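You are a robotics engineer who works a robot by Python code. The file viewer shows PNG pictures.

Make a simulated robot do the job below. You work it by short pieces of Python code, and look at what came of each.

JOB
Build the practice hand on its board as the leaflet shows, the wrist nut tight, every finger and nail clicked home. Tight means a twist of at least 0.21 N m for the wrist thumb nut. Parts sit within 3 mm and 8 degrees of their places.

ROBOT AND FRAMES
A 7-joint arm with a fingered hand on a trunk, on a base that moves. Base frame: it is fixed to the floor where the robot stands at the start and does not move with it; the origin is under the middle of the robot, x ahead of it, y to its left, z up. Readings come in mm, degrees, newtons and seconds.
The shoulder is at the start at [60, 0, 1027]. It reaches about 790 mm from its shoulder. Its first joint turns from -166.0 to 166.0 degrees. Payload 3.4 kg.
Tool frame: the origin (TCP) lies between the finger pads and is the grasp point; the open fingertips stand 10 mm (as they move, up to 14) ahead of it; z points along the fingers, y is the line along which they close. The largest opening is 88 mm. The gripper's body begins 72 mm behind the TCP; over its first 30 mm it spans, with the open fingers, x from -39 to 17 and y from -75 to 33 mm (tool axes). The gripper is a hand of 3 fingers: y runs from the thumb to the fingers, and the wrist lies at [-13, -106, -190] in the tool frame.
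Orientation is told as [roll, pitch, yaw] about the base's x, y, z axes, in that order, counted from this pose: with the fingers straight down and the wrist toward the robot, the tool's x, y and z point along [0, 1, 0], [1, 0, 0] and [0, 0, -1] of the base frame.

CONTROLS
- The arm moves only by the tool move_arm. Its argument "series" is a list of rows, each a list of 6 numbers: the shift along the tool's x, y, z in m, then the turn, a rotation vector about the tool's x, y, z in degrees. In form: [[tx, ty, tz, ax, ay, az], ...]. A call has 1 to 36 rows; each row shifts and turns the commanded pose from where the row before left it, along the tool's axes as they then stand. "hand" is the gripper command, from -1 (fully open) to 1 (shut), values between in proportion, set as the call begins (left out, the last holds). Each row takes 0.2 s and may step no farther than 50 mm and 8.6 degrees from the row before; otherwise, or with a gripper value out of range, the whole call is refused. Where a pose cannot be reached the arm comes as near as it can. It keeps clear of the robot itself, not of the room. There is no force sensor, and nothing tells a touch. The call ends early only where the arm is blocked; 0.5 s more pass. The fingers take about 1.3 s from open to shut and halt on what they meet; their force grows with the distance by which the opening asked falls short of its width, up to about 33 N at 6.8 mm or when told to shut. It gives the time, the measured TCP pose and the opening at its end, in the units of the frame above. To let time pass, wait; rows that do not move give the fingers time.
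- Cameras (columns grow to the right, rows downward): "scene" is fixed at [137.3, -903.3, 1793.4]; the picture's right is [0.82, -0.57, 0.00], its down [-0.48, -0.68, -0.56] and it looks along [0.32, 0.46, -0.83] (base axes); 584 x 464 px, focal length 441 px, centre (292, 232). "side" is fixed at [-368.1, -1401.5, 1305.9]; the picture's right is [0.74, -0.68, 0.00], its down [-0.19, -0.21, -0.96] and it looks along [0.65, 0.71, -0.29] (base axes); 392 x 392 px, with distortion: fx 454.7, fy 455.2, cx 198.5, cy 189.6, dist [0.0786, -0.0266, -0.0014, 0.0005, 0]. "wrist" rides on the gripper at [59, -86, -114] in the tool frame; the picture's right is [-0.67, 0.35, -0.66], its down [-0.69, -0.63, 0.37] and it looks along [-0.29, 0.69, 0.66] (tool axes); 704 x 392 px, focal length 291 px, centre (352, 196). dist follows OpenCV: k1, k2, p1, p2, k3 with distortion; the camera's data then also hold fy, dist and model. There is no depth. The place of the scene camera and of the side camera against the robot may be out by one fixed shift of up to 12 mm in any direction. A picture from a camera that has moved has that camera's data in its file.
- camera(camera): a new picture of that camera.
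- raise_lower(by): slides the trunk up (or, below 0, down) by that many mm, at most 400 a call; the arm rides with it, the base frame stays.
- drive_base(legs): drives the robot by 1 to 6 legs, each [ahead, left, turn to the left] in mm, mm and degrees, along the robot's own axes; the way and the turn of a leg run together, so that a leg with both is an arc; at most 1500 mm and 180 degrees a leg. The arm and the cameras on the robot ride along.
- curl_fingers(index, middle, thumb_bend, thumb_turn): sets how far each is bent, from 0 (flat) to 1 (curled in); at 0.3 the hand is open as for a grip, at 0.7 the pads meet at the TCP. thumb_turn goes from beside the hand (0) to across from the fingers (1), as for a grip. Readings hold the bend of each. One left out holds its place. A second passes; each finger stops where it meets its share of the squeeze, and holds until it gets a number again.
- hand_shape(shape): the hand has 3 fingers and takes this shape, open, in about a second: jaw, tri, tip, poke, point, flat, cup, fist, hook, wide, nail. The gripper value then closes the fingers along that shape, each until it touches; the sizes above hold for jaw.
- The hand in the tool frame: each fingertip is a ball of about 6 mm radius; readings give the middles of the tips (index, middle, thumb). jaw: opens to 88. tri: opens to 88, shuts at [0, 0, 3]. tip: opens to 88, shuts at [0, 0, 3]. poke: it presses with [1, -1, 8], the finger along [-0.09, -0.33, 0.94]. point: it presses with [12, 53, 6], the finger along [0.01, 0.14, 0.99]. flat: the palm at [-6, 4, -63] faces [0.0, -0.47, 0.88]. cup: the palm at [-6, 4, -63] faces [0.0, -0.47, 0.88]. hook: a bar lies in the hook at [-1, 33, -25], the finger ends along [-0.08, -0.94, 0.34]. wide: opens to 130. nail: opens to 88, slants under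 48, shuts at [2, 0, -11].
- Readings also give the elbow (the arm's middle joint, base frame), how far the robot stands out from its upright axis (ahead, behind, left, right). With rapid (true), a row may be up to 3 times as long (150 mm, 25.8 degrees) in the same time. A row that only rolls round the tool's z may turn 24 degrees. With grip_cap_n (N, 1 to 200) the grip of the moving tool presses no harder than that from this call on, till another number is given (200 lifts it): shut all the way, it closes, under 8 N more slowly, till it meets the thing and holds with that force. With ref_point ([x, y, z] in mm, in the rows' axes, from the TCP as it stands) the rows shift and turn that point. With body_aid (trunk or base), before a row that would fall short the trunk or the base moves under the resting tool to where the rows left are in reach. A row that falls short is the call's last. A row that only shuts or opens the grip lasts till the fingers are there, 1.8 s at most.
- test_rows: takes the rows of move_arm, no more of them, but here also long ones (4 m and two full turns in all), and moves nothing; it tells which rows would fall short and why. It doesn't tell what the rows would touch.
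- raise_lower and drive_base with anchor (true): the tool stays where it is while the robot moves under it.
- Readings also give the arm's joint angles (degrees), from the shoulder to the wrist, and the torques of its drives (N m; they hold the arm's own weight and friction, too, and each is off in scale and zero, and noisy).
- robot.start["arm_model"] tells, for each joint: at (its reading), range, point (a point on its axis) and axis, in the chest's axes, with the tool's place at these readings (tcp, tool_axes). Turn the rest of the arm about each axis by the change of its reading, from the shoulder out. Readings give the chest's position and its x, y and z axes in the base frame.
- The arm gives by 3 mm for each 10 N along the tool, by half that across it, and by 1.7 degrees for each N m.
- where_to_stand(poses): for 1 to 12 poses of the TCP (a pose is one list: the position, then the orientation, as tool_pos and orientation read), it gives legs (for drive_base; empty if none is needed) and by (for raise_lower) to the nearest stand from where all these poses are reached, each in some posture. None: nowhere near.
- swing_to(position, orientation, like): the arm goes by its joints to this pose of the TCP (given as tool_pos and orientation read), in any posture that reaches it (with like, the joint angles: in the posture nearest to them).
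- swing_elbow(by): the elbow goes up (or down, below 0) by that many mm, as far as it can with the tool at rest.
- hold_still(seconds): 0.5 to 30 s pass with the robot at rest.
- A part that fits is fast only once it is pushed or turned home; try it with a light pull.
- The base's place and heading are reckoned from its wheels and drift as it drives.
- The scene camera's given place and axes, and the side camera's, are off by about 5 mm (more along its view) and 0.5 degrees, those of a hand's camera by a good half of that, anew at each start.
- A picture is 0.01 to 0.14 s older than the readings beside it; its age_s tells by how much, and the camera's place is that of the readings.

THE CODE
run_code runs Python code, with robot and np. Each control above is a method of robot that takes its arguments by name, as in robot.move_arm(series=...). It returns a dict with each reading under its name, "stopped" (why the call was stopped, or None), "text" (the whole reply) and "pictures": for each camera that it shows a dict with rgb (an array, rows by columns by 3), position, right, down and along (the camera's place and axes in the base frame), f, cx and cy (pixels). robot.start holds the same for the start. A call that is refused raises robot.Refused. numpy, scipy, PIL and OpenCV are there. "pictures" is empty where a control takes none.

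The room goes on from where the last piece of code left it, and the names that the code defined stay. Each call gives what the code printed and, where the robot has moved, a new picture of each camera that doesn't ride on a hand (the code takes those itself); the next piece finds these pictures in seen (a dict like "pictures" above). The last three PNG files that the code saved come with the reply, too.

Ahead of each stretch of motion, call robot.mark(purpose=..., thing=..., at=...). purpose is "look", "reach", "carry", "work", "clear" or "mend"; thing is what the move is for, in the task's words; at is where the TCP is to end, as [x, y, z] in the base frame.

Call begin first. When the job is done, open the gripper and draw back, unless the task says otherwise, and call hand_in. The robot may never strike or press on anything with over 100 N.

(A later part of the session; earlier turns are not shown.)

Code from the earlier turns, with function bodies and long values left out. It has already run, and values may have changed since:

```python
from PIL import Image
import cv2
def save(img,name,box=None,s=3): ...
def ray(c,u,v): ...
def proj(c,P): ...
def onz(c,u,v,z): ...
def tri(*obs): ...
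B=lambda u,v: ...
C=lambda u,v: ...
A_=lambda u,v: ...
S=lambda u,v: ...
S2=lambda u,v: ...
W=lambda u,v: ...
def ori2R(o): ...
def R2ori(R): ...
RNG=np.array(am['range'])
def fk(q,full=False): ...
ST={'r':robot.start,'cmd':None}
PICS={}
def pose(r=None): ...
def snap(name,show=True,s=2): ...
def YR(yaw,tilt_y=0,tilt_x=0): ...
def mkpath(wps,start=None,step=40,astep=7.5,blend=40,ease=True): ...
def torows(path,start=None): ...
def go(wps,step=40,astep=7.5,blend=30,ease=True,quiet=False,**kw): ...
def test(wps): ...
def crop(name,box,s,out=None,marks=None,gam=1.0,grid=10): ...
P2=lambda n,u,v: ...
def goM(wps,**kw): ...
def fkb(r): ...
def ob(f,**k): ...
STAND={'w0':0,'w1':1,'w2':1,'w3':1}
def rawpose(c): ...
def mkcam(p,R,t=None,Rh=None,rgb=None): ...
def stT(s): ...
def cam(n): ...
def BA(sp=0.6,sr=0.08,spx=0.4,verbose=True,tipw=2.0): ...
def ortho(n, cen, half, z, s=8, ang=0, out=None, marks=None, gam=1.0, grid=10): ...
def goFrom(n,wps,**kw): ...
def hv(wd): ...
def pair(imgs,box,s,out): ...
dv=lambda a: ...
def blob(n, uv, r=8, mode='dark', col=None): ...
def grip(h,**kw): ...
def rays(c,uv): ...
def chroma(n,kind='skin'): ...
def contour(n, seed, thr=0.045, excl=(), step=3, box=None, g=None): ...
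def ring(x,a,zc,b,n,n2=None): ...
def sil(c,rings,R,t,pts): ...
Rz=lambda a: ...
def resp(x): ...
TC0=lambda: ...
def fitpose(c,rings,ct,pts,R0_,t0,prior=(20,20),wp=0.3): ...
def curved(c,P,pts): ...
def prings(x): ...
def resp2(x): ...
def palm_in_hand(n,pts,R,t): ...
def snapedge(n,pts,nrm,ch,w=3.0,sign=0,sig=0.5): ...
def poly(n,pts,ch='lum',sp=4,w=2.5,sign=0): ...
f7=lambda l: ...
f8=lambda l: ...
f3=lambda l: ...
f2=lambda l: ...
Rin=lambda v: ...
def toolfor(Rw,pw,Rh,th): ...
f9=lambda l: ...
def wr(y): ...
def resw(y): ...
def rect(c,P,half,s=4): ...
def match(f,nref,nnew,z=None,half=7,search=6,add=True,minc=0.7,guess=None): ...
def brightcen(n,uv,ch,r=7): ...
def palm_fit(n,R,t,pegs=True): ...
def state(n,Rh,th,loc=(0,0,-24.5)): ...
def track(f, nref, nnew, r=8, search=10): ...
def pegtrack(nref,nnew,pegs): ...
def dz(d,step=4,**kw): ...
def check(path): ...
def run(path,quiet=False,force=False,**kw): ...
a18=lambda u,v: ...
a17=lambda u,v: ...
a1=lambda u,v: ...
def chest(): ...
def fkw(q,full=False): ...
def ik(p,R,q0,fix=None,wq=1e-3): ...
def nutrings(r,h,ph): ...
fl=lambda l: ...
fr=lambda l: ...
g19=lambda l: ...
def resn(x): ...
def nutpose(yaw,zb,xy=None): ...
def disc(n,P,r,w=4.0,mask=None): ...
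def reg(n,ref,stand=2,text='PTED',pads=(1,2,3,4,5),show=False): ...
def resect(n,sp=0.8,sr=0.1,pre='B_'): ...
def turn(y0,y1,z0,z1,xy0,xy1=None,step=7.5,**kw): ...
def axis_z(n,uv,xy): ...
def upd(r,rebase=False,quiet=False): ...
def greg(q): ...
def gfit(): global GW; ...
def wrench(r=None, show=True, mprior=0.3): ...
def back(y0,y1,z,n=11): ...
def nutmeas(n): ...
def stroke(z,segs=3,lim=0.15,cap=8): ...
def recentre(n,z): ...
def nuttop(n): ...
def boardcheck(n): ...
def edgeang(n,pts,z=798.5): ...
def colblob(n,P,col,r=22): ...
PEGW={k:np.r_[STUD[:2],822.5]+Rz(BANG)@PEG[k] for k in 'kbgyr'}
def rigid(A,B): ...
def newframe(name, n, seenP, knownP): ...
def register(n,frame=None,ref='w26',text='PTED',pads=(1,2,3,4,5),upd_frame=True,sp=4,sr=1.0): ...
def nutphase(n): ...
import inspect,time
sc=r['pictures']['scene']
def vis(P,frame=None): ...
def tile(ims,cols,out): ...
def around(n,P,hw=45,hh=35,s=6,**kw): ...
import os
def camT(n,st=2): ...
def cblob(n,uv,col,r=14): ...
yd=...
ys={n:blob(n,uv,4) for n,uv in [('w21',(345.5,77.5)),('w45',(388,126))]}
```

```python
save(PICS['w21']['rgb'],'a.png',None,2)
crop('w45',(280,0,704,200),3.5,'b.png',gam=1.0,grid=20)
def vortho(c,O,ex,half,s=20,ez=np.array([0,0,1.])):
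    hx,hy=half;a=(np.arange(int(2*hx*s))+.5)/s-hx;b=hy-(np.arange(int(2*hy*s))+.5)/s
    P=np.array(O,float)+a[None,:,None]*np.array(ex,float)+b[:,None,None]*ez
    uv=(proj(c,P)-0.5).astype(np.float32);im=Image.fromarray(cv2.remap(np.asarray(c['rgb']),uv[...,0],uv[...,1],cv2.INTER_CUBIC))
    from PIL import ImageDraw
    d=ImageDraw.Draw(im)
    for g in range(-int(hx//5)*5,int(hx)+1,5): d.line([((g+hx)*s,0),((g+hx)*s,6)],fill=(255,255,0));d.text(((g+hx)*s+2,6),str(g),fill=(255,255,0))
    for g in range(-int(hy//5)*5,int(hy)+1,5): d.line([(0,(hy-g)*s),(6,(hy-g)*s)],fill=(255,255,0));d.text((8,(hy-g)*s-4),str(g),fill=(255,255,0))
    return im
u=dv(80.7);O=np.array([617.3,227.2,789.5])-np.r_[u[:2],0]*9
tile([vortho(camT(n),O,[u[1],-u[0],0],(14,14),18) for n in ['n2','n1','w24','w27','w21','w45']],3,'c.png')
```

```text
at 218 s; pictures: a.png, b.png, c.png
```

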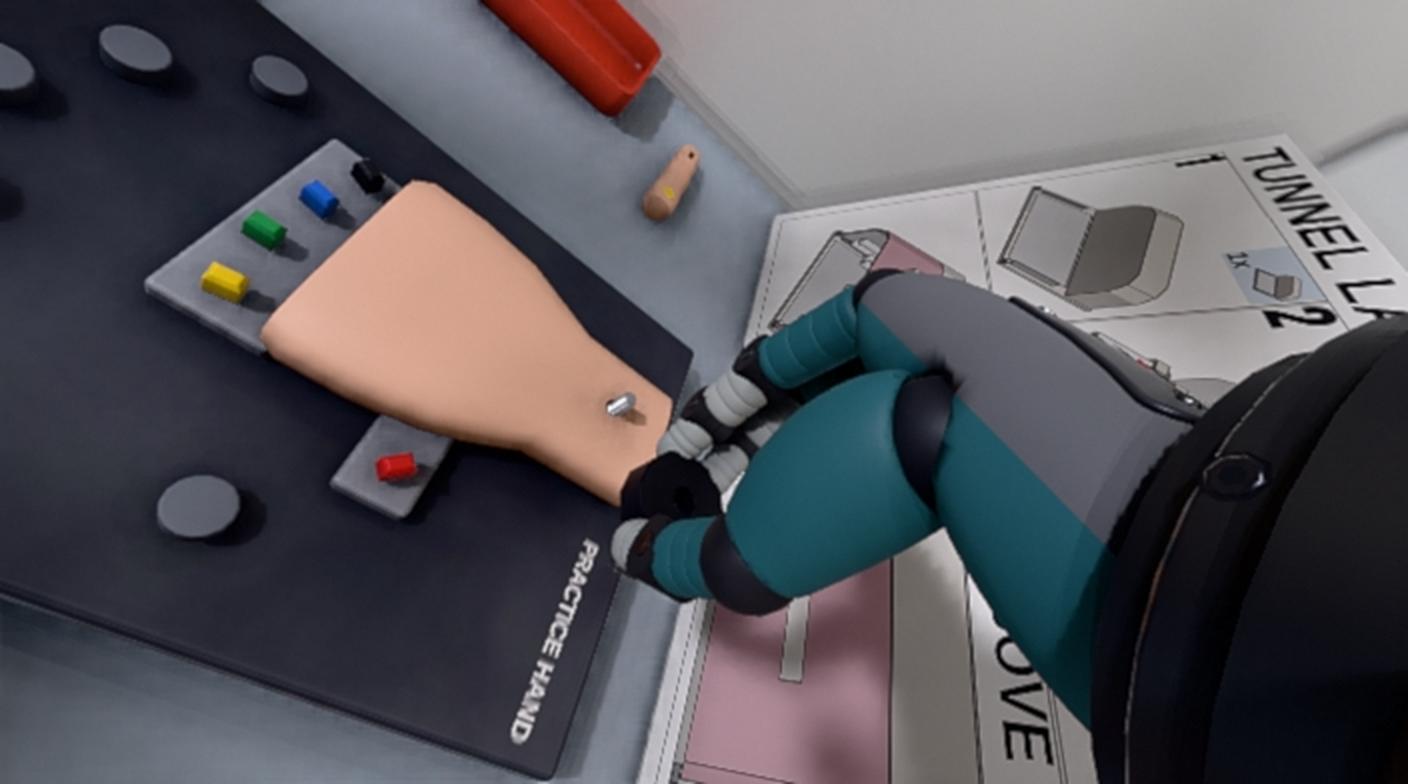

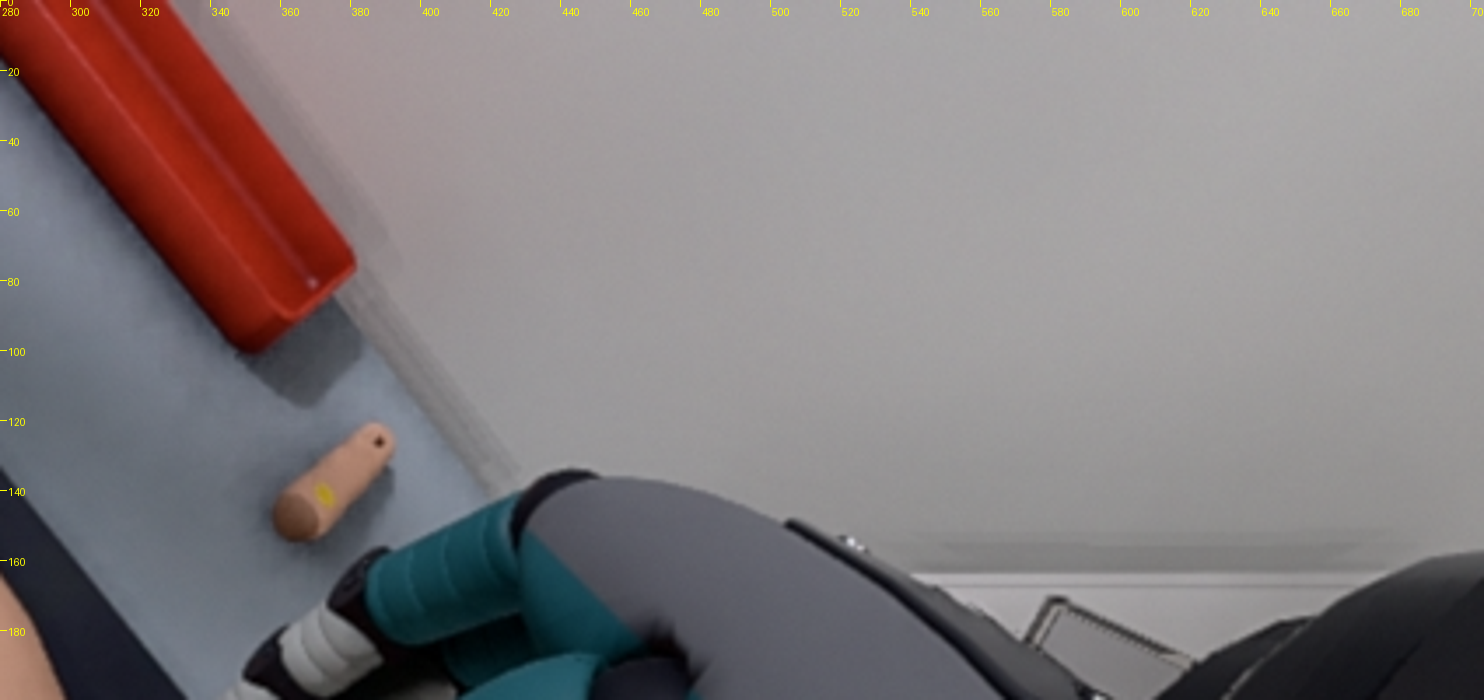

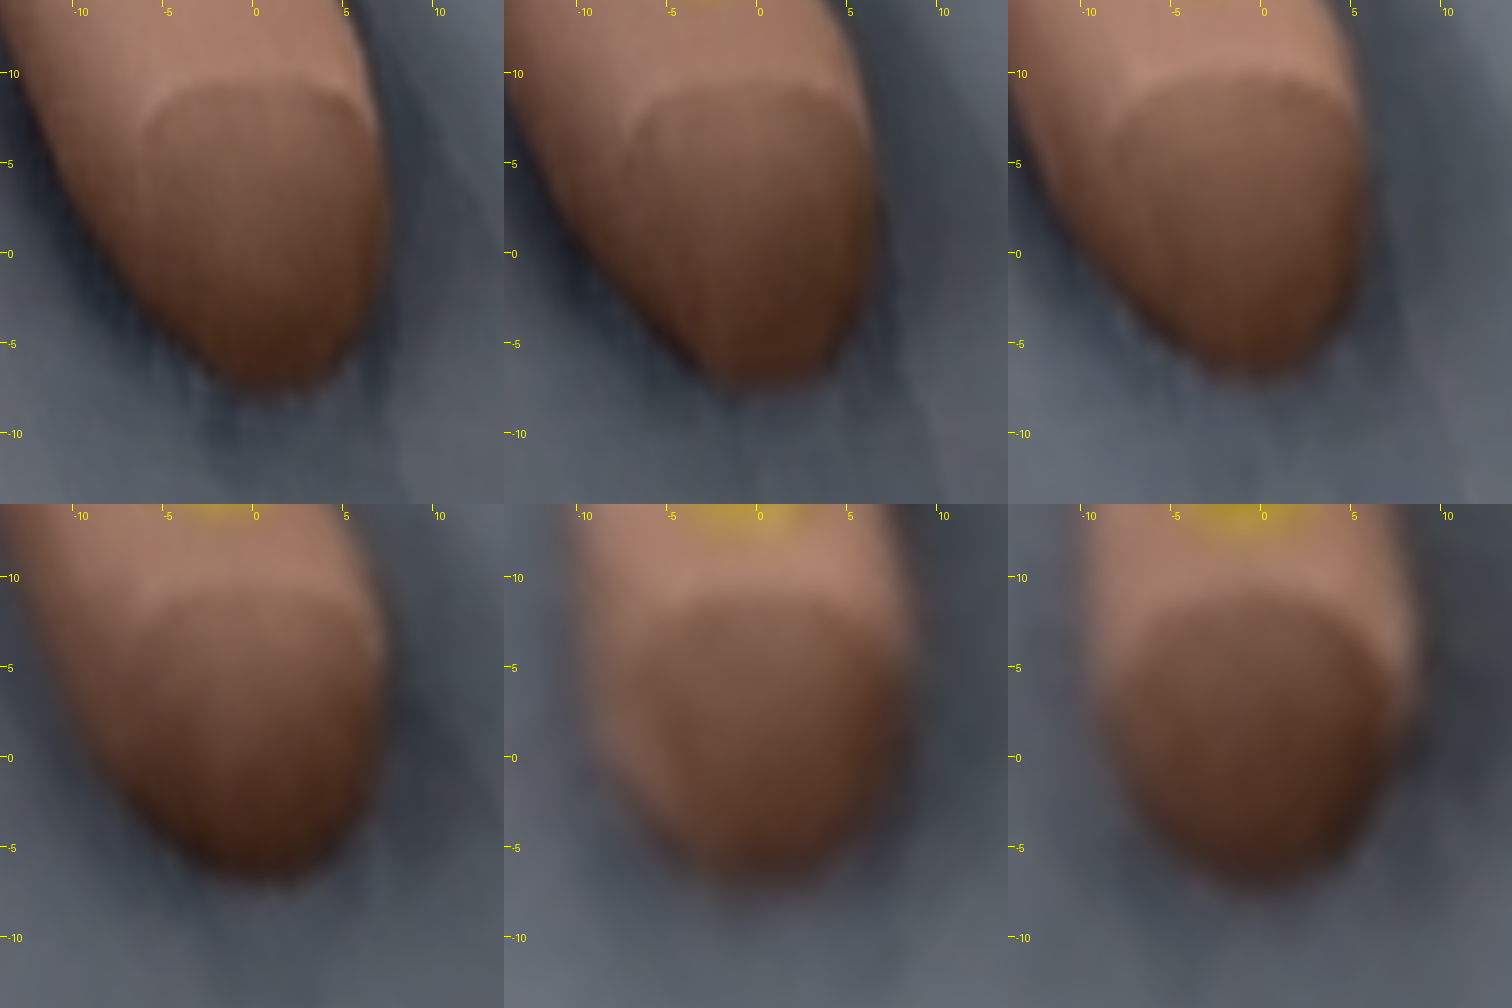

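```python
c=camT('w45')
for uv in [(378,88),(395,112),(418,141)]: print('edge',onz(c,*uv,779.5))
for uv in [(385,80),(405,106),(427,134)]: print('shadow',onz(c,*uv,779.5))
c=camT('w21')
for uv in [(340,50),(385,100)]: print('edge',onz(c,*uv,779.5))
print('leaflet bottom corner',onz(c,388,108,779.5))
print('tray corners',[onz(camT('w45'),*uv,z) for uv,z in [((352,101),779.5),((382,75),805),((362,91),805)]])
print(sc['position'])
for uv in [(138,112),(232,80)]: print('scene edge',onz(sc,*uv,779.5))
r=robot.camera(camera='side');sd=r['pictures']['side'];Image.fromarray(np.asarray(sd['rgb'])).resize((1176,1176),Image.LANCZOS).save('a.png')
print(ST['r']['text'])
```

```text
edge [588.1 357.1 779.5]
edge [629.  350.9 779.5]
edge [684.4 349.1 779.5]
shadow [588.8 391.5 779.5]
shadow [638.2 389.4 779.5]
shadow [695.4 388.3 779.5]
edge [610.9 356.2 779.5]
edge [709.1 338.4 779.5]
leaflet bottom corner [717.6 326.2 779.5]
tray corners [array([573.1, 281.2, 779.5]), array([577.1, 337.1, 805. ]), array([571.5, 269.3, 805. ])]
[ 137.3 -903.3 1793.4]
scene edge [377.1 352.4 779.5]
scene edge [724.5 316.8 779.5]
time_s: 217.7
tool_pos: [610.3, 46.4, 857.1]
orientation: [0.0, 0.3, 90.8]
width: 41.5
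shape: jaw
bend: [0.5, 0.5, 0.55, 1.0]
fingertips: [[4.7, 28.1, 2.9], [-8.8, 27.3, 2.2], [0.9, -28.4, 2.3]]
joint angles: [-142.2, -63.0, -110.1, 91.8, -27.4, 49.5, -63.8]
joint torques: [-0.68, 8.76, 5.27, -3.08, 0.3, -0.06, 0.0]
elbow: [388.4, -246.5, 1132.4]
joints allow a turn about the tool's z of: [50.0, -50.0]
trunk travel left (down, up): [-496.0, 94.0]
robot x, y, heading: [122.9, -129.7, 0.1]
stands out: [554.0, 279.0, 274.0, 275.0]
chest position: [121.4, -129.6, 1021.2]
chest axes: [[1.0, 0.0036, 0.0], [-0.0036, 1.0, -0.0005], [0.0, 0.0005, 1.0]]
at 218 s; pictures: a.png
```

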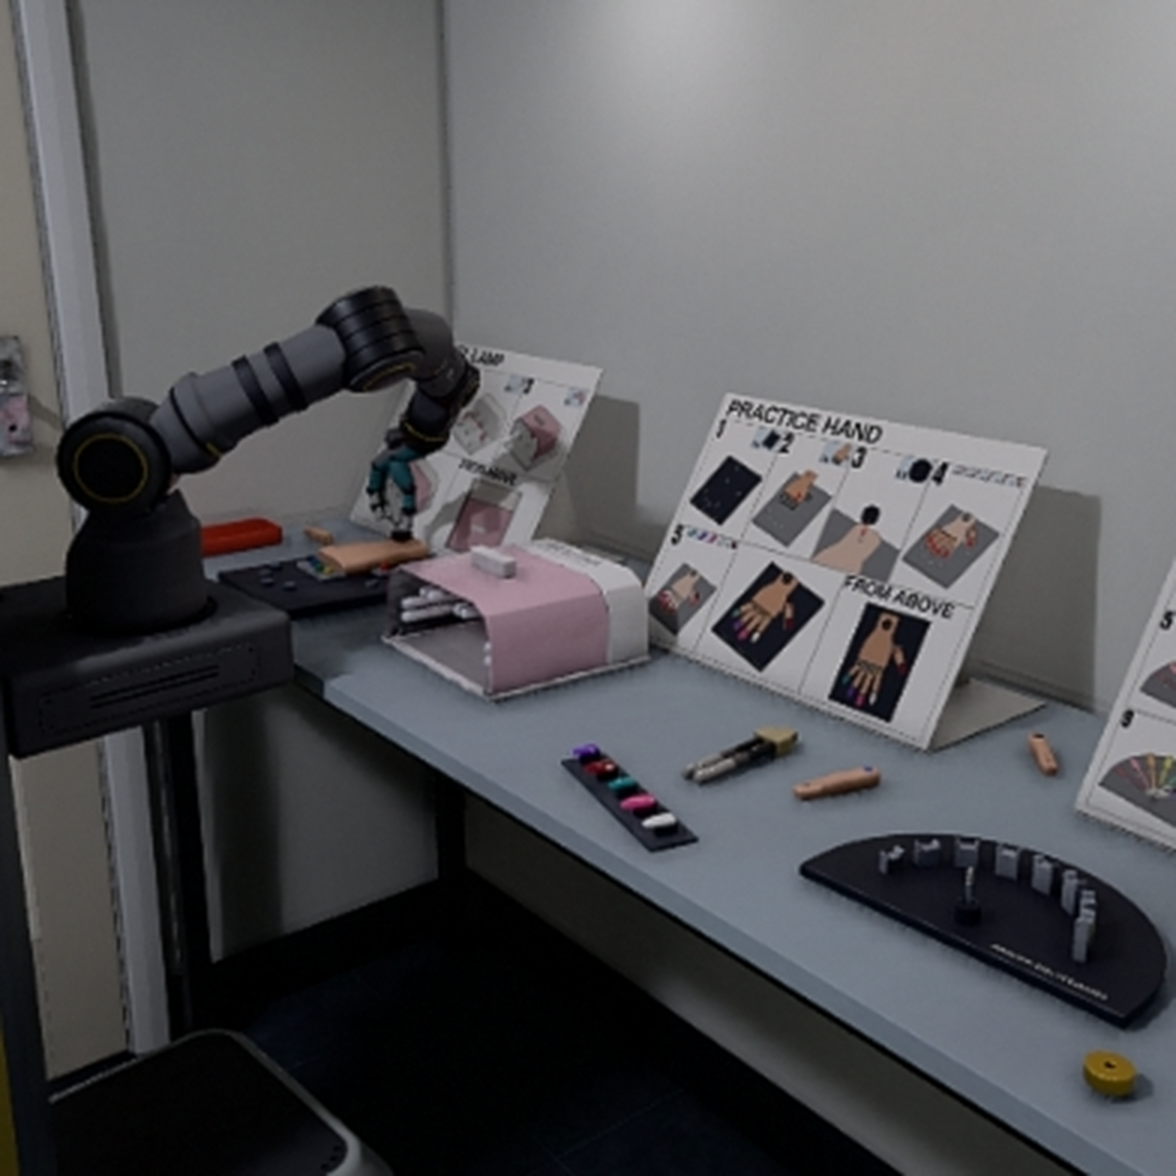

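```python
print(RNG.T)
q0=np.array(ST['r']['joint angles'])
pY=np.array([621,249,790.]);RY=YR(-9.3,8)
print('tool z',RY[:,2],'cam',pY+RY@[59,-86,-114], 'other lean',pY+YR(-9.3,-8)@[59,-86,-114])
```

```text
[[-164.  -84. -147.    2. -164. -115. -172.]
 [ 164.  118.  147.  147.  164.  115.  172.]]
tool z [ 0.   0.1 -1. ] cam [543.  304.9 911.1] other lean [548.1 336.2 894.7]
at 218 s; pictures: none, as the robot has not moved
```

```python
def sols(p,R,q3s=(-60,-40,-20,0,20,40,60),seed=None):
    out=[]
    for q3 in q3s:
        best=None
        az=-np.degrees(np.arctan2(*(p+R@[-13,-106,-190]-chest()[0])[1::-1]))
        for s in ([az,40,q3,90,0,50,-90],[az,40,q3,90,60,50,0],[az,40,q3,90,-60,50,90],[az,40,q3,90,0,50,-160]):
            q,e=ik(p,R,s,fix=(2,q3))
            if e<0.5 and q[5]>0 and (best is None or np.min(np.minimum(q-RNG[:,0],RNG[:,1]-q))>best[1]): best=(q,np.min(np.minimum(q-RNG[:,0],RNG[:,1]-q)))
        if best: print('   ',best[0].round(0),'margin %.0f'%best[1],'elbow',fkw(best[0],True)[2][3].round(0))
def B2W(P,fr='B3'):
    Rz_,t=stT(fr);return Rz_.T@(np.array(P,float)-t)
print('pegs in robot frame',{k:B2W(np.r_[v[:2],814.2]).round(1) for k,v in PEGW.items()})
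print('Y grasp');sols(pY,RY)
print('Y place');sols(np.array([470,35,815.]),YR(92,8))
print('G grasp');sols(np.array([551,-117,790.]),YR(-64))
print('G place');sols(np.array([455,58,815.]),YR(82))
print('R grasp');sols(np.array([770,-238,790.]),YR(-75,30))
print('R place');sols(np.array([540,-15,815.]),YR(125,30))
```

```text
pegs in robot frame {'k': array([509.4,  90.7, 814.2]), 'b': array([501.9,  71. , 814.2]), 'g': array([496.1,  50.3, 814.2]), 'y': array([497.2,  28.6, 814.2]), 'r': array([558.3,  -2.6, 814.2])}
Y grasp
    [-84.  72. -60.  78.  46.  31.  40.] margin 46 elbow [ 239.  118. 1087.]
    [-73.  60. -40.  78.   7.  25.  64.] margin 58 elbow [ 272.   94. 1127.]
    [-61.  54. -20.  78. -29.  27.  88.] margin 64 elbow [ 305.   66. 1147.]
    [-47.  52.   0.  78. -54.  33. 102.] margin 66 elbow [ 336.   38. 1153.]
    [-34.  54.  20.  78. -73.  42. 109.] margin 63 elbow [ 367.    9. 1147.]
    [-21.  60.  40.  78. -89.  52. 111.] margin 58 elbow [ 397.  -22. 1127.]
    [ -11.   72.   60.   78. -105.   64.  109.] margin 46 elbow [ 425.  -52. 1087.]
Y place
    [ -64.   43.  -60.  123.   82.   76. -134.] margin 24 elbow [ 292.   30. 1199.]
    [ -47.   31.  -40.  123.   70.   63. -130.] margin 24 elbow [ 305.  -30. 1231.]
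    [ -29.   26.  -20.  123.   62.   55. -126.] margin 24 elbow [ 313.  -71. 1242.]
    [ -10.   24.    0.  123.   54.   49. -121.] margin 24 elbow [ 319. -105. 1244.]
    [   9.   26.   20.  123.   45.   44. -115.] margin 24 elbow [ 325. -138. 1242.]
    [  27.   31.   40.  123.   30.   39. -105.] margin 24 elbow [ 332. -180. 1231.]
    [ 44.  43.  60. 123.   2.  35. -82.] margin 24 elbow [ 341. -240. 1199.]
G grasp
    [-73.  48. -60. 124.   8.  25.  81.] margin 23 elbow [ 271.   60. 1181.]
    [-55.  34. -40. 124. -34.  29. 116.] margin 23 elbow [ 296.   -2. 1221.]
    [-37.  29. -20. 124. -52.  36. 129.] margin 23 elbow [ 312.  -46. 1234.]
    [-18.  27.  -0. 124. -63.  42. 136.] margin 23 elbow [ 325.  -83. 1237.]
    [  1.  29.  20. 124. -71.  49. 140.] margin 23 elbow [ 336. -120. 1234.]
    [ 20.  34.  40. 124. -80.  59. 143.] margin 23 elbow [ 349. -164. 1221.]
    [ 37.  48.  60. 124. -92.  74. 144.] margin 23 elbow [ 365. -230. 1181.]
G place
    [ -74.   30.  -60.  136.   91.   57. -135.] margin 11 elbow [ 251.    4. 1237.]
    [ -55.   21.  -40.  136.   83.   46. -134.] margin 11 elbow [ 267.  -46. 1256.]
    [ -36.   17.  -20.  136.   79.   39. -133.] margin 11 elbow [ 276.  -76. 1261.]
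    [ -16.   16.    0.  136.   74.   35. -131.] margin 11 elbow [ 283.  -99. 1262.]
    [   3.   17.   20.  136.   69.   30. -128.] margin 11 elbow [ 290. -123. 1261.]
    [  22.   21.   40.  136.   59.   24. -122.] margin 11 elbow [ 299. -153. 1256.]
    [  41.   30.   60.  136.   32.   16. -100.] margin 11 elbow [ 313. -203. 1237.]
R grasp
    [-36.  73. -60.  86.  67.  16.  46.] margin 45 elbow [ 406.   -4. 1080.]
    [-24.  61. -40.  86.  -9.   9. 106.] margin 57 elbow [ 410.  -51. 1127.]
    [-10.  54. -20.  86. -66.  16. 149.] margin 23 elbow [ 410.  -99. 1149.]
    [  4.  52.  -0.  86. -85.  26. 156.] margin 16 elbow [ 408. -146. 1156.]
    [ 19.  54.  20.  86. -98.  36. 156.] margin 16 elbow [ 403. -193. 1149.]
    [  33.   60.   40.   86. -109.   47.  152.] margin 20 elbow [ 396. -241. 1127.]
    [  45.   73.   60.   86. -122.   60.  144.] margin 28 elbow [ 385. -286. 1080.]
R place
    [ -41.   75.  -59.   67.   66.  115. -132.] margin 0 elbow [ 396.   16. 1070.]
    [ -32.   66.  -40.   67.   51.  106. -126.] margin 9 elbow [ 404.  -14. 1102.]
    [ -22.   61.  -20.   67.   36.  100. -119.] margin 15 elbow [ 412.  -50. 1121.]
    [ -10.   59.    0.   67.   22.   96. -111.] margin 19 elbow [ 419.  -88. 1127.]
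    [   2.   61.   20.   67.    8.   93. -103.] margin 22 elbow [ 426. -126. 1121.]
    [ 13.  66.  40.  67.  -8.  93. -93.] margin 22 elbow [ 430. -162. 1102.]
    [ 21.  76.  60.  67. -25.  96. -83.] margin 19 elbow [ 433. -195. 1068.]
at 218 s; pictures: none, as the robot has not moved
```

```python
HP=np.array([[0,0,9],[0,50,5],[0,-50,5],[59,-86,-114],[-13,-106,-190],[0,35,-80],[-13,-106,-230]],float)
def clear(p,R,pts=None):
    P=p+HP@R.T
    if pts is not None: P=np.r_[P,pts]
    wall=(355-P[:,1]).min()
    lf=((700+0.065*P[:,1]+(P[:,2]-780)*0.42-P[:,0])*0.92)[(P[:,2]<1100)]
    return wall,lf.min() if len(lf) else 999
def simswing(qa,qb,n=11):
    pa=fkw(qa)[0];pb=fkw(qb)[0]
    for t in np.linspace(0,1,n):
        q=qa+(qb-qa)*t;p,R,ps,_=fkw(q,True);u=(pb-pa)/np.linalg.norm(pb-pa);d=p-pa;d=d-u*np.clip(d@u,0,np.linalg.norm(pb-pa))
        print('  t%.1f'%t,p.round(0),'off %.0f'%np.linalg.norm(d),'z',R[:,2].round(2),'wall %.0f leaflet %.0f'%clear(p,R,ps[3:]))
qa,e=ik(np.array([590,50,920.]),YR(85),q0);print(qa,e)
for q3 in (-60,-30,0):
    qb,e=ik(np.array([600,215,900.]),YR(0,8),[-60,50,q3,80,-20,30,80],fix=(2,q3));print(qb.round(0),e);simswing(qa,qb)
```

```text
[-135.7  -52.8 -102.8   98.5  -22.9   49.   -55.2] 7.449867822756562e-06
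[-88.  46. -60.  94.  35.  29.  25.] 6.35986717694903e-05
  t0.0 [590.  50. 920.] off 0 z [-0.  0. -1.] wall 255 leaflet 155
  t0.1 [603.  48. 983.] off 64 z [ 0.  0. -1.] wall 259 leaflet 159
  t0.2 [ 605.   55. 1037.] off 118 z [ 0.1  0.  -1. ] wall 255 leaflet 172
  t0.3 [ 600.   71. 1079.] off 160 z [ 0.1  0.1 -1. ] wall 242 leaflet 188
  t0.4 [ 592.   96. 1105.] off 189 z [ 0.1  0.1 -1. ] wall 222 leaflet 226
  t0.5 [ 585.  126. 1114.] off 201 z [ 0.1  0.1 -1. ] wall 197 leaflet 999
  t0.6 [ 580.  158. 1104.] off 196 z [ 0.1  0.1 -1. ] wall 170 leaflet 241
  t0.7 [ 579.  187. 1075.] off 172 z [ 0.1  0.1 -1. ] wall 146 leaflet 197
  t0.8 [ 584.  209. 1030.] off 129 z [ 0.1  0.1 -1. ] wall 130 leaflet 174
  t0.9 [591. 219. 971.] off 71 z [ 0.   0.1 -1. ] wall 106 leaflet 141
  t1.0 [600. 215. 900.] off 0 z [-0.   0.1 -1. ] wall 97 leaflet 103
[-68.  33. -30.  94. -12.  26.  59.] 1.776895335486279e-05
  t0.0 [590.  50. 920.] off 0 z [-0.  0. -1.] wall 255 leaflet 155
  t0.1 [610.  41. 991.] off 74 z [ 0.1  0.  -1. ] wall 266 leaflet 154
  t0.2 [ 617.   41. 1053.] off 136 z [ 0.1  0.  -1. ] wall 270 leaflet 165
  t0.3 [ 614.   53. 1102.] off 183 z [ 0.2  0.  -1. ] wall 263 leaflet 202
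  t0.4 [ 607.   75. 1132.] off 214 z [ 0.2  0.  -1. ] wall 245 leaflet 999
  t0.5 [ 600.  105. 1142.] off 227 z [ 0.3  0.  -1. ] wall 220 leaflet 999
  t0.6 [ 596.  139. 1130.] off 219 z [ 0.3  0.  -1. ] wall 191 leaflet 999
  t0.7 [ 596.  171. 1097.] off 190 z [ 0.2  0.1 -1. ] wall 164 leaflet 223
  t0.8 [ 598.  196. 1045.] off 141 z [ 0.2  0.1 -1. ] wall 134 leaflet 166
  t0.9 [601. 212. 977.] off 76 z [ 0.1  0.1 -1. ] wall 109 leaflet 135
  t1.0 [600. 215. 900.] off 0 z [-0.   0.1 -1. ] wall 97 leaflet 103
[-44.  30.  -0.  94. -42.  31.  79.] 1.8317017510784036e-05
  t0.0 [590.  50. 920.] off 0 z [-0.  0. -1.] wall 255 leaflet 155
  t0.1 [ 615.   33. 1003.] off 88 z [ 0.1  0.  -1. ] wall 274 leaflet 153
  t0.2 [ 621.   27. 1076.] off 160 z [ 0.2 -0.  -1. ] wall 285 leaflet 167
  t0.3 [ 616.   35. 1131.] off 213 z [ 0.3 -0.  -1. ] wall 282 leaflet 999
  t0.4 [ 607.   58. 1163.] off 244 z [ 0.3 -0.  -0.9] wall 265 leaflet 999
  t0.5 [ 600.   91. 1170.] off 254 z [ 0.4 -0.1 -0.9] wall 237 leaflet 999
  t0.6 [ 598.  128. 1151.] off 239 z [ 0.4 -0.1 -0.9] wall 204 leaflet 999
  t0.7 [ 601.  162. 1108.] off 200 z [ 0.3 -0.  -0.9] wall 165 leaflet 221
  t0.8 [ 606.  188. 1047.] off 143 z [ 0.2 -0.  -1. ] wall 131 leaflet 160
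  t0.9 [606. 205. 975.] off 73 z [ 0.1  0.1 -1. ] wall 109 leaflet 129
  t1.0 [600. 215. 900.] off 0 z [-0.   0.1 -1. ] wall 97 leaflet 103
at 218 s; pictures: none, as the robot has not moved
```

```python
robot.mark(purpose='reach',thing='index finger (yellow dot)',at=[621,249,790])
goM([(np.array([596,62,930.]),YR(85))])
pre=pY-125*RY[:,2]
try:
    r=upd(robot.swing_to(position=[float(x) for x in pre],orientation=[float(x) for x in R2ori(RY)],like=[-85,48,-55,88,30,27,42]),True)
except robot.Refused as e: print('refused',e)
snap('y1');STAND['y1']=2
```

```text
t 219.0 pos [594.3, 61.8, 928.5] ori [0.3, 0.0, 84.7] w 44.0 stop None | cmd [596.  62. 930.] [ 0.  0. 85.]
   q [-138.5, -52.9, -103.2, 95.6, -23.0, 50.3, -53.8] tq [-0.01, 8.14, 5.18, -3.32, 0.31, -0.24, 0.01] chest [121.2, -129.6, 1021.2]
t 222.2 pos [618.1, 230.9, 913.8] ori [8.1, -0.1, -9.3] w 44.0 stop None | cmd [618.1 230.9 913.8] [ 8.1 -0.1 -9.3]
   q [-82.9, 49.5, -56.8, 82.4, 21.3, 36.8, 46.8] tq [0.05, -10.02, -4.18, -4.54, -0.06, -0.28, -0.02] chest [122.2, -128.1, 1023.3]
at 222 s; pictures: scene, side, y1.png
```

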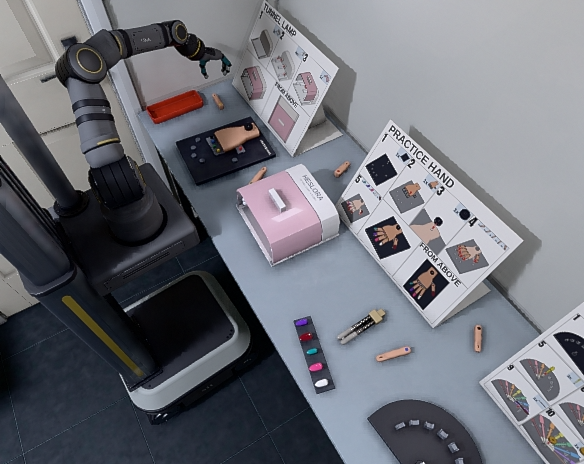

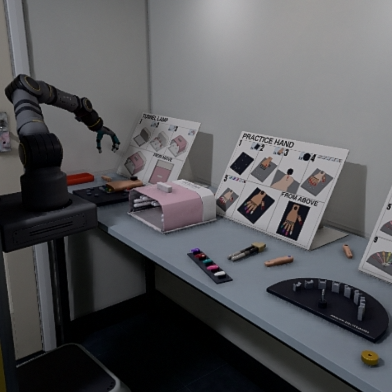

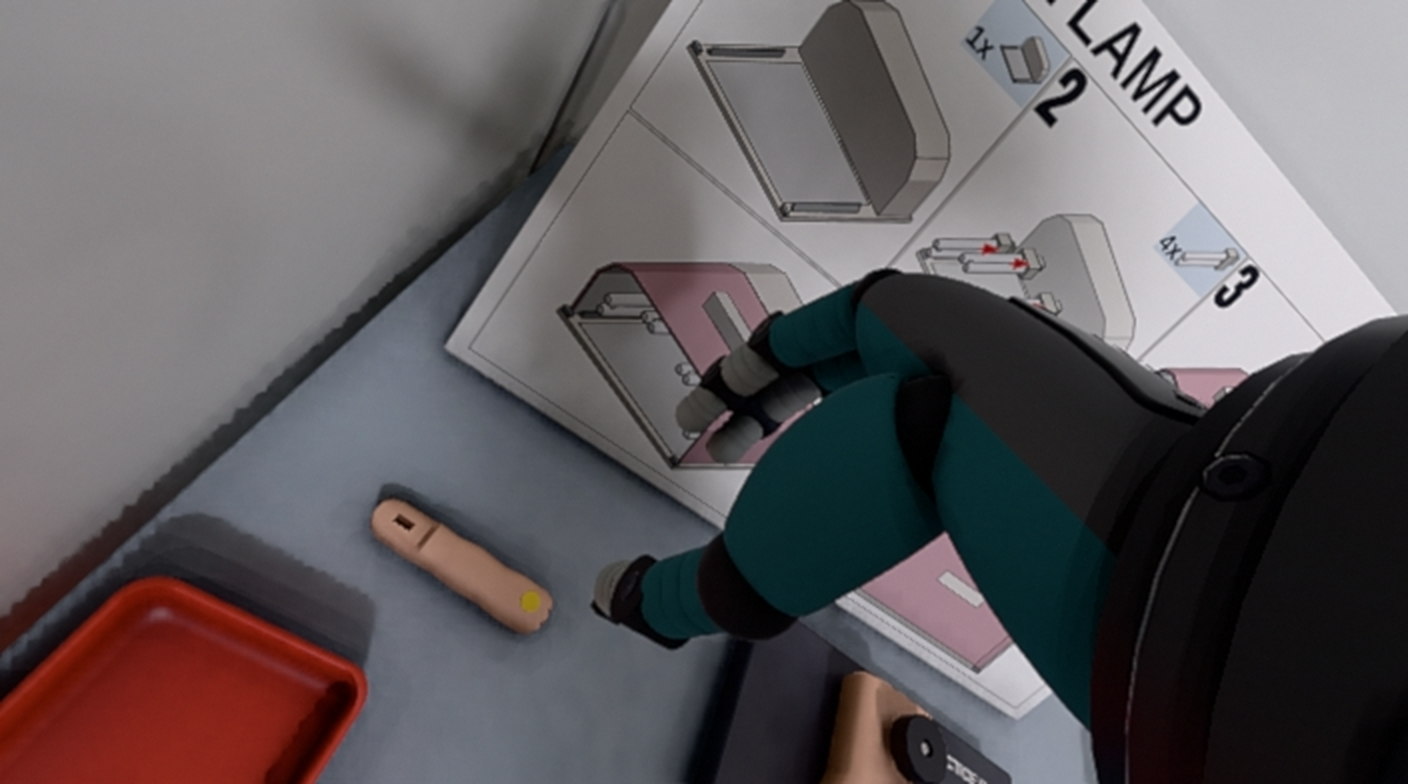

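```python
yd['y1']=cblob('y1',(265.5,301),'y',9);ys['y1']=blob('y1',(202,260.5),8);ys['w27']=blob('w27',(262.7,10.5),6)
print(tri(*[(camT(n),*uv) for n,uv in yd.items()]));print(tri(*[(camT(n),*uv) for n,uv in ys.items()]))
ims=[ortho(camT('y1'),(622,256),(48,18),z,14,80.5,gam=0.8) for z in (792.5,798.5)]
tile(ims,1,'a.png')
crop('y1',(178,240,288,325),12,'b.png',gam=0.8)
```

```text
(array([617.8, 228.3, 798.1]), [0.2, 0.6, 0.4, 0.3, 1.0, 0.4, 0.6])
(array([626.7, 285.1, 793.2]), [0.1, 0.6, 0.4, 1.0])
at 222 s; pictures: a.png, b.png
```

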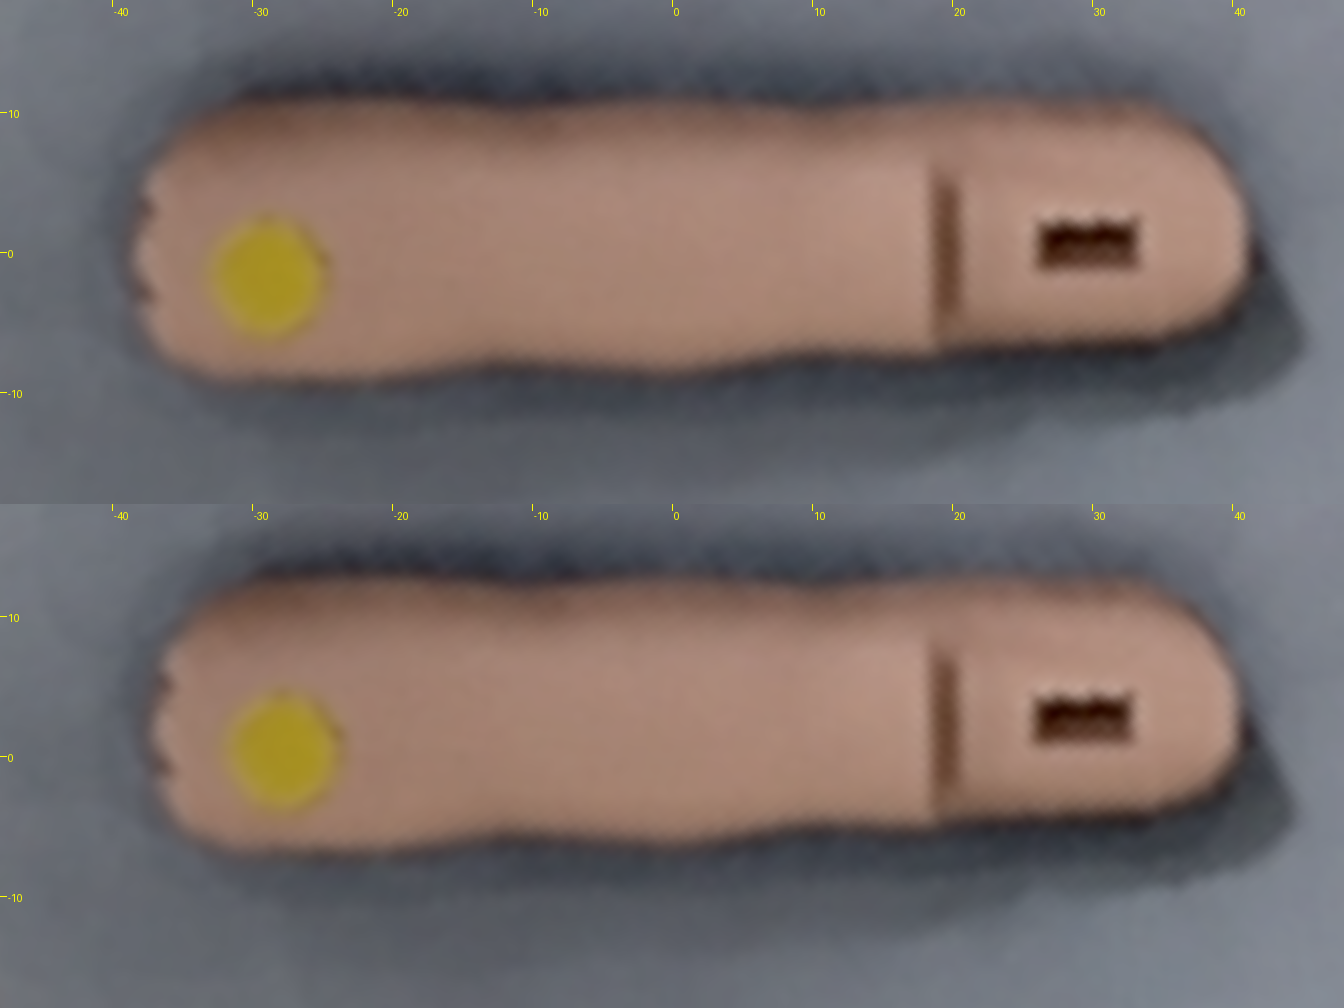

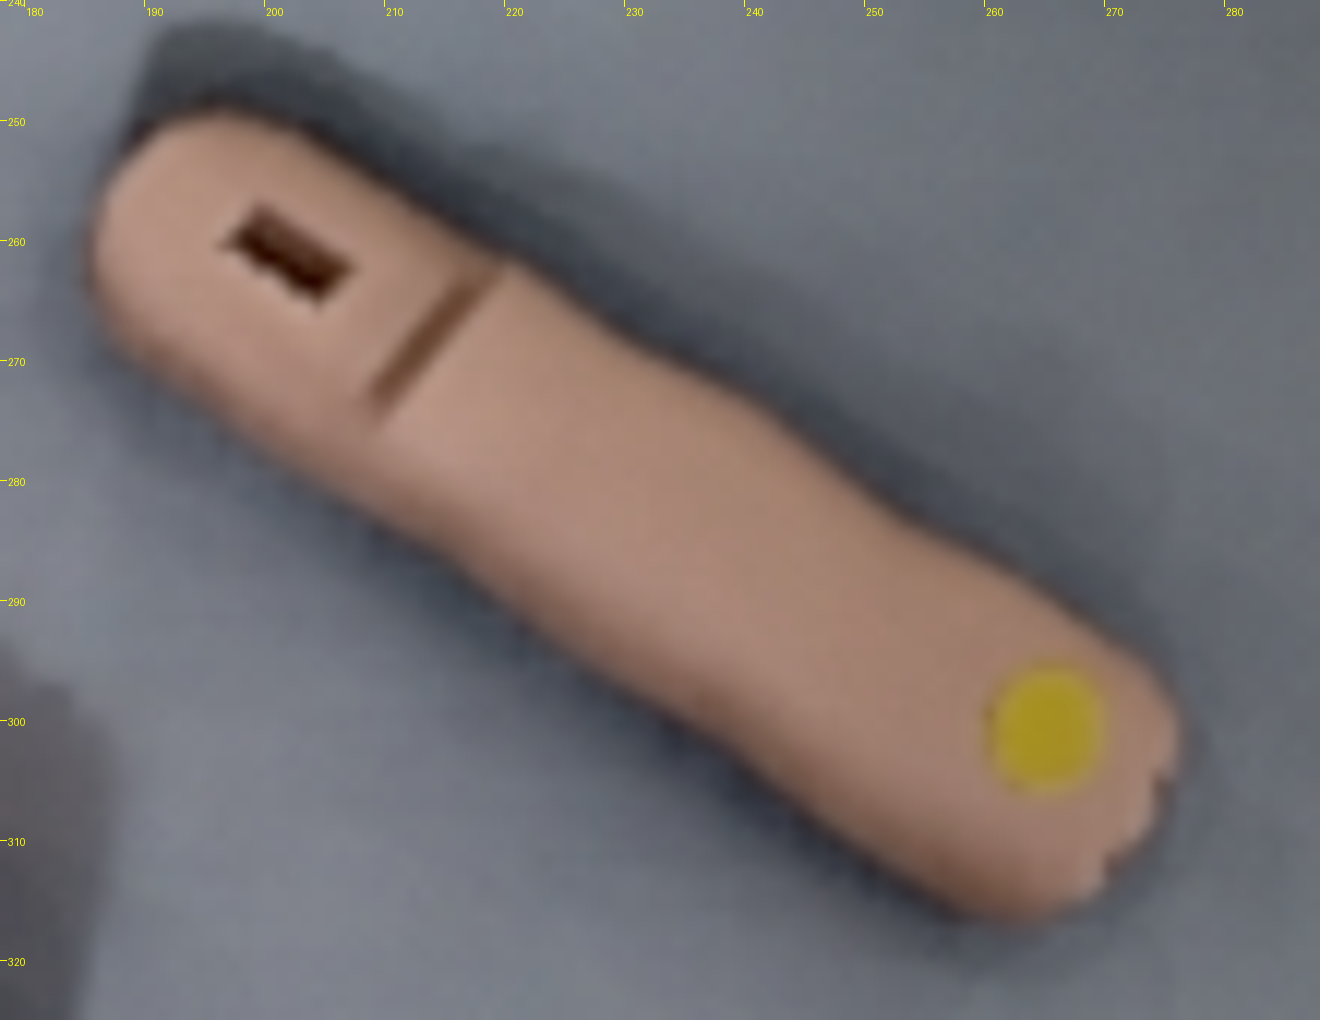

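```python
from scipy.spatial import ConvexHull
from scipy import ndimage as ndi
from scipy.optimize import least_squares
def skinmap(n):
    a=np.asarray(PICS[n]['rgb']).astype(float);return a[...,0]-a[...,2],a
NT=24
def fverts(M):
    # M: dict s,a,t,b,n ; finger frame: x along from the dot to the tip, z up from the table, y left
    ph=(np.arange(NT)+.5)*2*np.pi/NT;e=2/M['n']
    cy=np.sign(np.cos(ph))*np.abs(np.cos(ph))**e;cz=np.sign(np.sin(ph))*np.abs(np.sin(ph))**e
    s,a,t,b=[np.asarray(M[k],float)[:,None] for k in 'satb']
    return np.stack([s+0*cy,a*cy,(t+b)/2+(t-b)/2*cz],-1)
def sdist(UV,pts):
    # signed distance (px) of pts to the union of hulls of neighbouring rings
    best=np.full(len(pts),1e9)
    for k in range(len(UV)-1):
        H=ConvexHull(np.r_[UV[k],UV[k+1]]).equations
        best=np.minimum(best,(pts@H[:,:2].T+H[:,2]).max(1))
    return best
def outline(n,c,V,span=4,keep=None,step=1.5,dbg=False):
    # edge points found along the normals of the model outline
    UV=proj(c,V);S=4;lo=np.floor(UV.reshape(-1,2).min(0))-3;hi=np.ceil(UV.reshape(-1,2).max(0))+3
    m=np.zeros((int((hi-lo)[1]*S),int((hi-lo)[0]*S)),np.uint8)
    for k in range(len(UV)-1): cv2.fillConvexPoly(m,cv2.convexHull(np.round(((np.r_[UV[k],UV[k+1]]-lo)*S-.5)*16).astype(np.int32)),1,shift=4)
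    ct=max(cv2.findContours(m,cv2.RETR_EXTERNAL,cv2.CHAIN_APPROX_NONE)[0],key=len)[:,0].astype(float)
    ct=(ndi.gaussian_filter1d(ct,4,axis=0,mode='wrap')+.5)/S+lo;tg=np.roll(ct,-3,0)-np.roll(ct,3,0);nr=np.c_[-tg[:,1],tg[:,0]];nr/=np.linalg.norm(nr,axis=1)[:,None]
    if sdist(UV,ct+nr).mean()<sdist(UV,ct-nr).mean(): nr=-nr
    g,a=skinmap(n);out=[];ts=np.arange(-span-2,span+2.01,0.25)
    for p,d in zip(ct[::int(step*S)],nr[::int(step*S)]):
        q=p+ts[:,None]*d
        if q.min()<1 or q[:,0].max()>703 or q[:,1].max()>391: continue
        if keep is not None and not keep(p): continue
        f=lambda im:ndi.map_coordinates(im,[q[:,1]-.5,q[:,0]-.5],order=1)
        v=f(g);ins=v[:4].mean();o=v[-4:].mean()
        if ins<20 or o>8: continue
        th=o+0.5*(min(ins,v[max(0,np.argmax(v<(ins+o)/2)-6)])-o);i=np.argmax(v<th)
        if i<6 or i>len(ts)-6: continue
        t=ts[i-1]+0.25*(v[i-1]-th)/(v[i-1]-v[i]);out.append(p+t*d)
    return np.array(out)
def fpose(P,ang): return np.array([P[0],P[1],779.5]),Rz(ang)
def template(L,wid=1.0):
    # L: dot to slot
    s=np.array([-9,-6,0,7,0.30*L,0.49*L,0.67*L,L-10,L-9.7,L,L+4.5,L+8.5,L+11])
    a=np.array([7,8.2,8.7,8.7,8,8.4,7.6,7.7,7.6,7.3,7.2,5.5,2.5])*wid
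    t=np.array([17.5,18.2,18.5,18.3,17,17.5,16,16,13,13,13,12.5,10.5]);b=np.array([1.5,.3,0,0,.5,.2,1,1,1,1.5,2,3,5.5])
    return dict(s=s,a=a,t=t,b=b,n=2.6,L=L,zd=18.5,zs=13.)
def drawm(n,c,V,pts=None,s=6,pad=8,gam=0.8,extra=None):
    UV=proj(c,V);lo=np.floor(UV.reshape(-1,2).min(0)).astype(int)-pad;hi=np.ceil(UV.reshape(-1,2).max(0)).astype(int)+pad
    lo=np.maximum(lo,0);hi=np.minimum(hi,[704,392])
    from PIL import ImageDraw
    im=crop(n,(*lo,*hi),s,gam=gam,marks=([(pts,(0,255,0))] if pts is not None and len(pts) else [])+([(proj(c,extra),(255,255,0))] if extra is not None else []))
    m=np.zeros((im.height,im.width),np.uint8)
    for k in range(len(UV)-1): cv2.fillConvexPoly(m,cv2.convexHull(np.round((np.r_[UV[k],UV[k+1]]-lo)*s-.5).astype(np.int32)),1)
    A=np.array(im);cv2.drawContours(A,cv2.findContours(m,cv2.RETR_EXTERNAL,cv2.CHAIN_APPROX_NONE)[0],-1,(255,0,0),1);return Image.fromarray(A)
def fitshape(M,P,ang,views,dots,slots,camf,iters=2):
    K=len(M['s']);M0={k:np.array(v,float) for k,v in M.items()};x=np.zeros(4*K+7+2*len(views))
    def un(x):
        Mm=dict(s=M0['s']+x[:K],a=M0['a']+x[K:2*K],t=M0['t']+x[2*K:3*K],b=M0['b']+x[3*K:4*K],n=float(M0['n']+x[4*K]),L=float(M0['L']+x[4*K+1]),zd=float(M0['zd']+x[4*K+2]),zs=float(M0['zs']+x[4*K+3]))
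        return Mm,np.array(P[:2])+x[4*K+4:4*K+6],ang+x[4*K+6],x[4*K+7:].reshape(-1,2)
    def vc(n,o):
        c=dict(camf(n));c['cx']+=o[0];c['cy']+=o[1];return c
    for it in range(iters):
        Mm,p,an,off=un(x);o,R=fpose(p,an);V=fverts(Mm)@R.T+o
        E={n:outline(n,vc(n,off[i]),V,span=4 if it==0 else 2.5) for i,n in enumerate(views)}
        def res(x):
            Mm,p,an,off=un(x);o,R=fpose(p,an);V=fverts(Mm)@R.T+o;r=[]
            for i,n in enumerate(views):
                c=vc(n,off[i])
                if len(E[n]): r.append(sdist(proj(c,V),E[n])/0.4)
                if n in dots: r.append((proj(c,o+R@[0,0,Mm['zd']])-dots[n])/0.15)
                if n in slots: r.append((proj(c,o+R@[Mm['L'],0,Mm['zs']])-slots[n])/0.2)
            r+=[x[:K]/1.0,[(x[7]-x[8])/0.02],x[K:4*K]/1.0,np.diff(x[K:4*K].reshape(3,K)).ravel()/0.4,[x[4*K]/0.5,(Mm['zd']-Mm['t'][2]-0.1)/0.2,(Mm['zs']-Mm['t'][9])/0.2,Mm['b'][2]/0.4],off.ravel()/0.7]
            return np.concatenate(r)
        x=least_squares(res,x,loss='soft_l1',f_scale=2,max_nfev=8,diff_step=None,x_scale=1).x
    Mm,p,an,off=un(x);o,R=fpose(p,an);V=fverts(Mm)@R.T+o
    with np.printoptions(precision=1): print(Mm,p,round(an,2),off.T)
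    return Mm,p,an,[drawm(n,vc(n,off[i]),V,E[n],5) for i,n in enumerate(views)]
t0=time.time()
MY,PY,AY,ims=fitshape(template(57.6),(617.8,228.3),81,['y1','w21','w24','w27','n2','w45'],yd,ys,camT);tile(ims,3,'a.png');print(time.time()-t0)
```

```text
{'s': array([-9.4, -5.9, -2.3,  7.3, 16.3, 28.4, 38.1, 47.5, 47.8, 57.9, 62.9, 67.1, 69.2]), 'a': array([6.4, 8.7, 9.5, 9.3, 8.6, 9.2, 8.4, 8.8, 8.8, 8.6, 8.1, 6.3, 3. ]), 't': array([17.9, 18.4, 18.4, 18.4, 17.1, 18. , 16.2, 16. , 13. , 12.8, 13.1, 13.3, 11.4]), 'b': array([0.9, 0.1, 0.3, 0.3, 0.7, 0.3, 0.8, 0.7, 0.7, 1.2, 1.7, 3. , 5.6]), 'n': 2.4491894850670564, 'L': 57.577816761343485, 'zd': 17.61299147810217, 'zs': 12.61086691489987} [618.6 228.8] 80.9 [[-0.2  0.1 -1.3  0.4  2.3 -0.1]
 [ 1.3 -0.7 -1.  -0.6  0.4 -1.1]]
31.715142726898193
at 222 s; pictures: a.png
```

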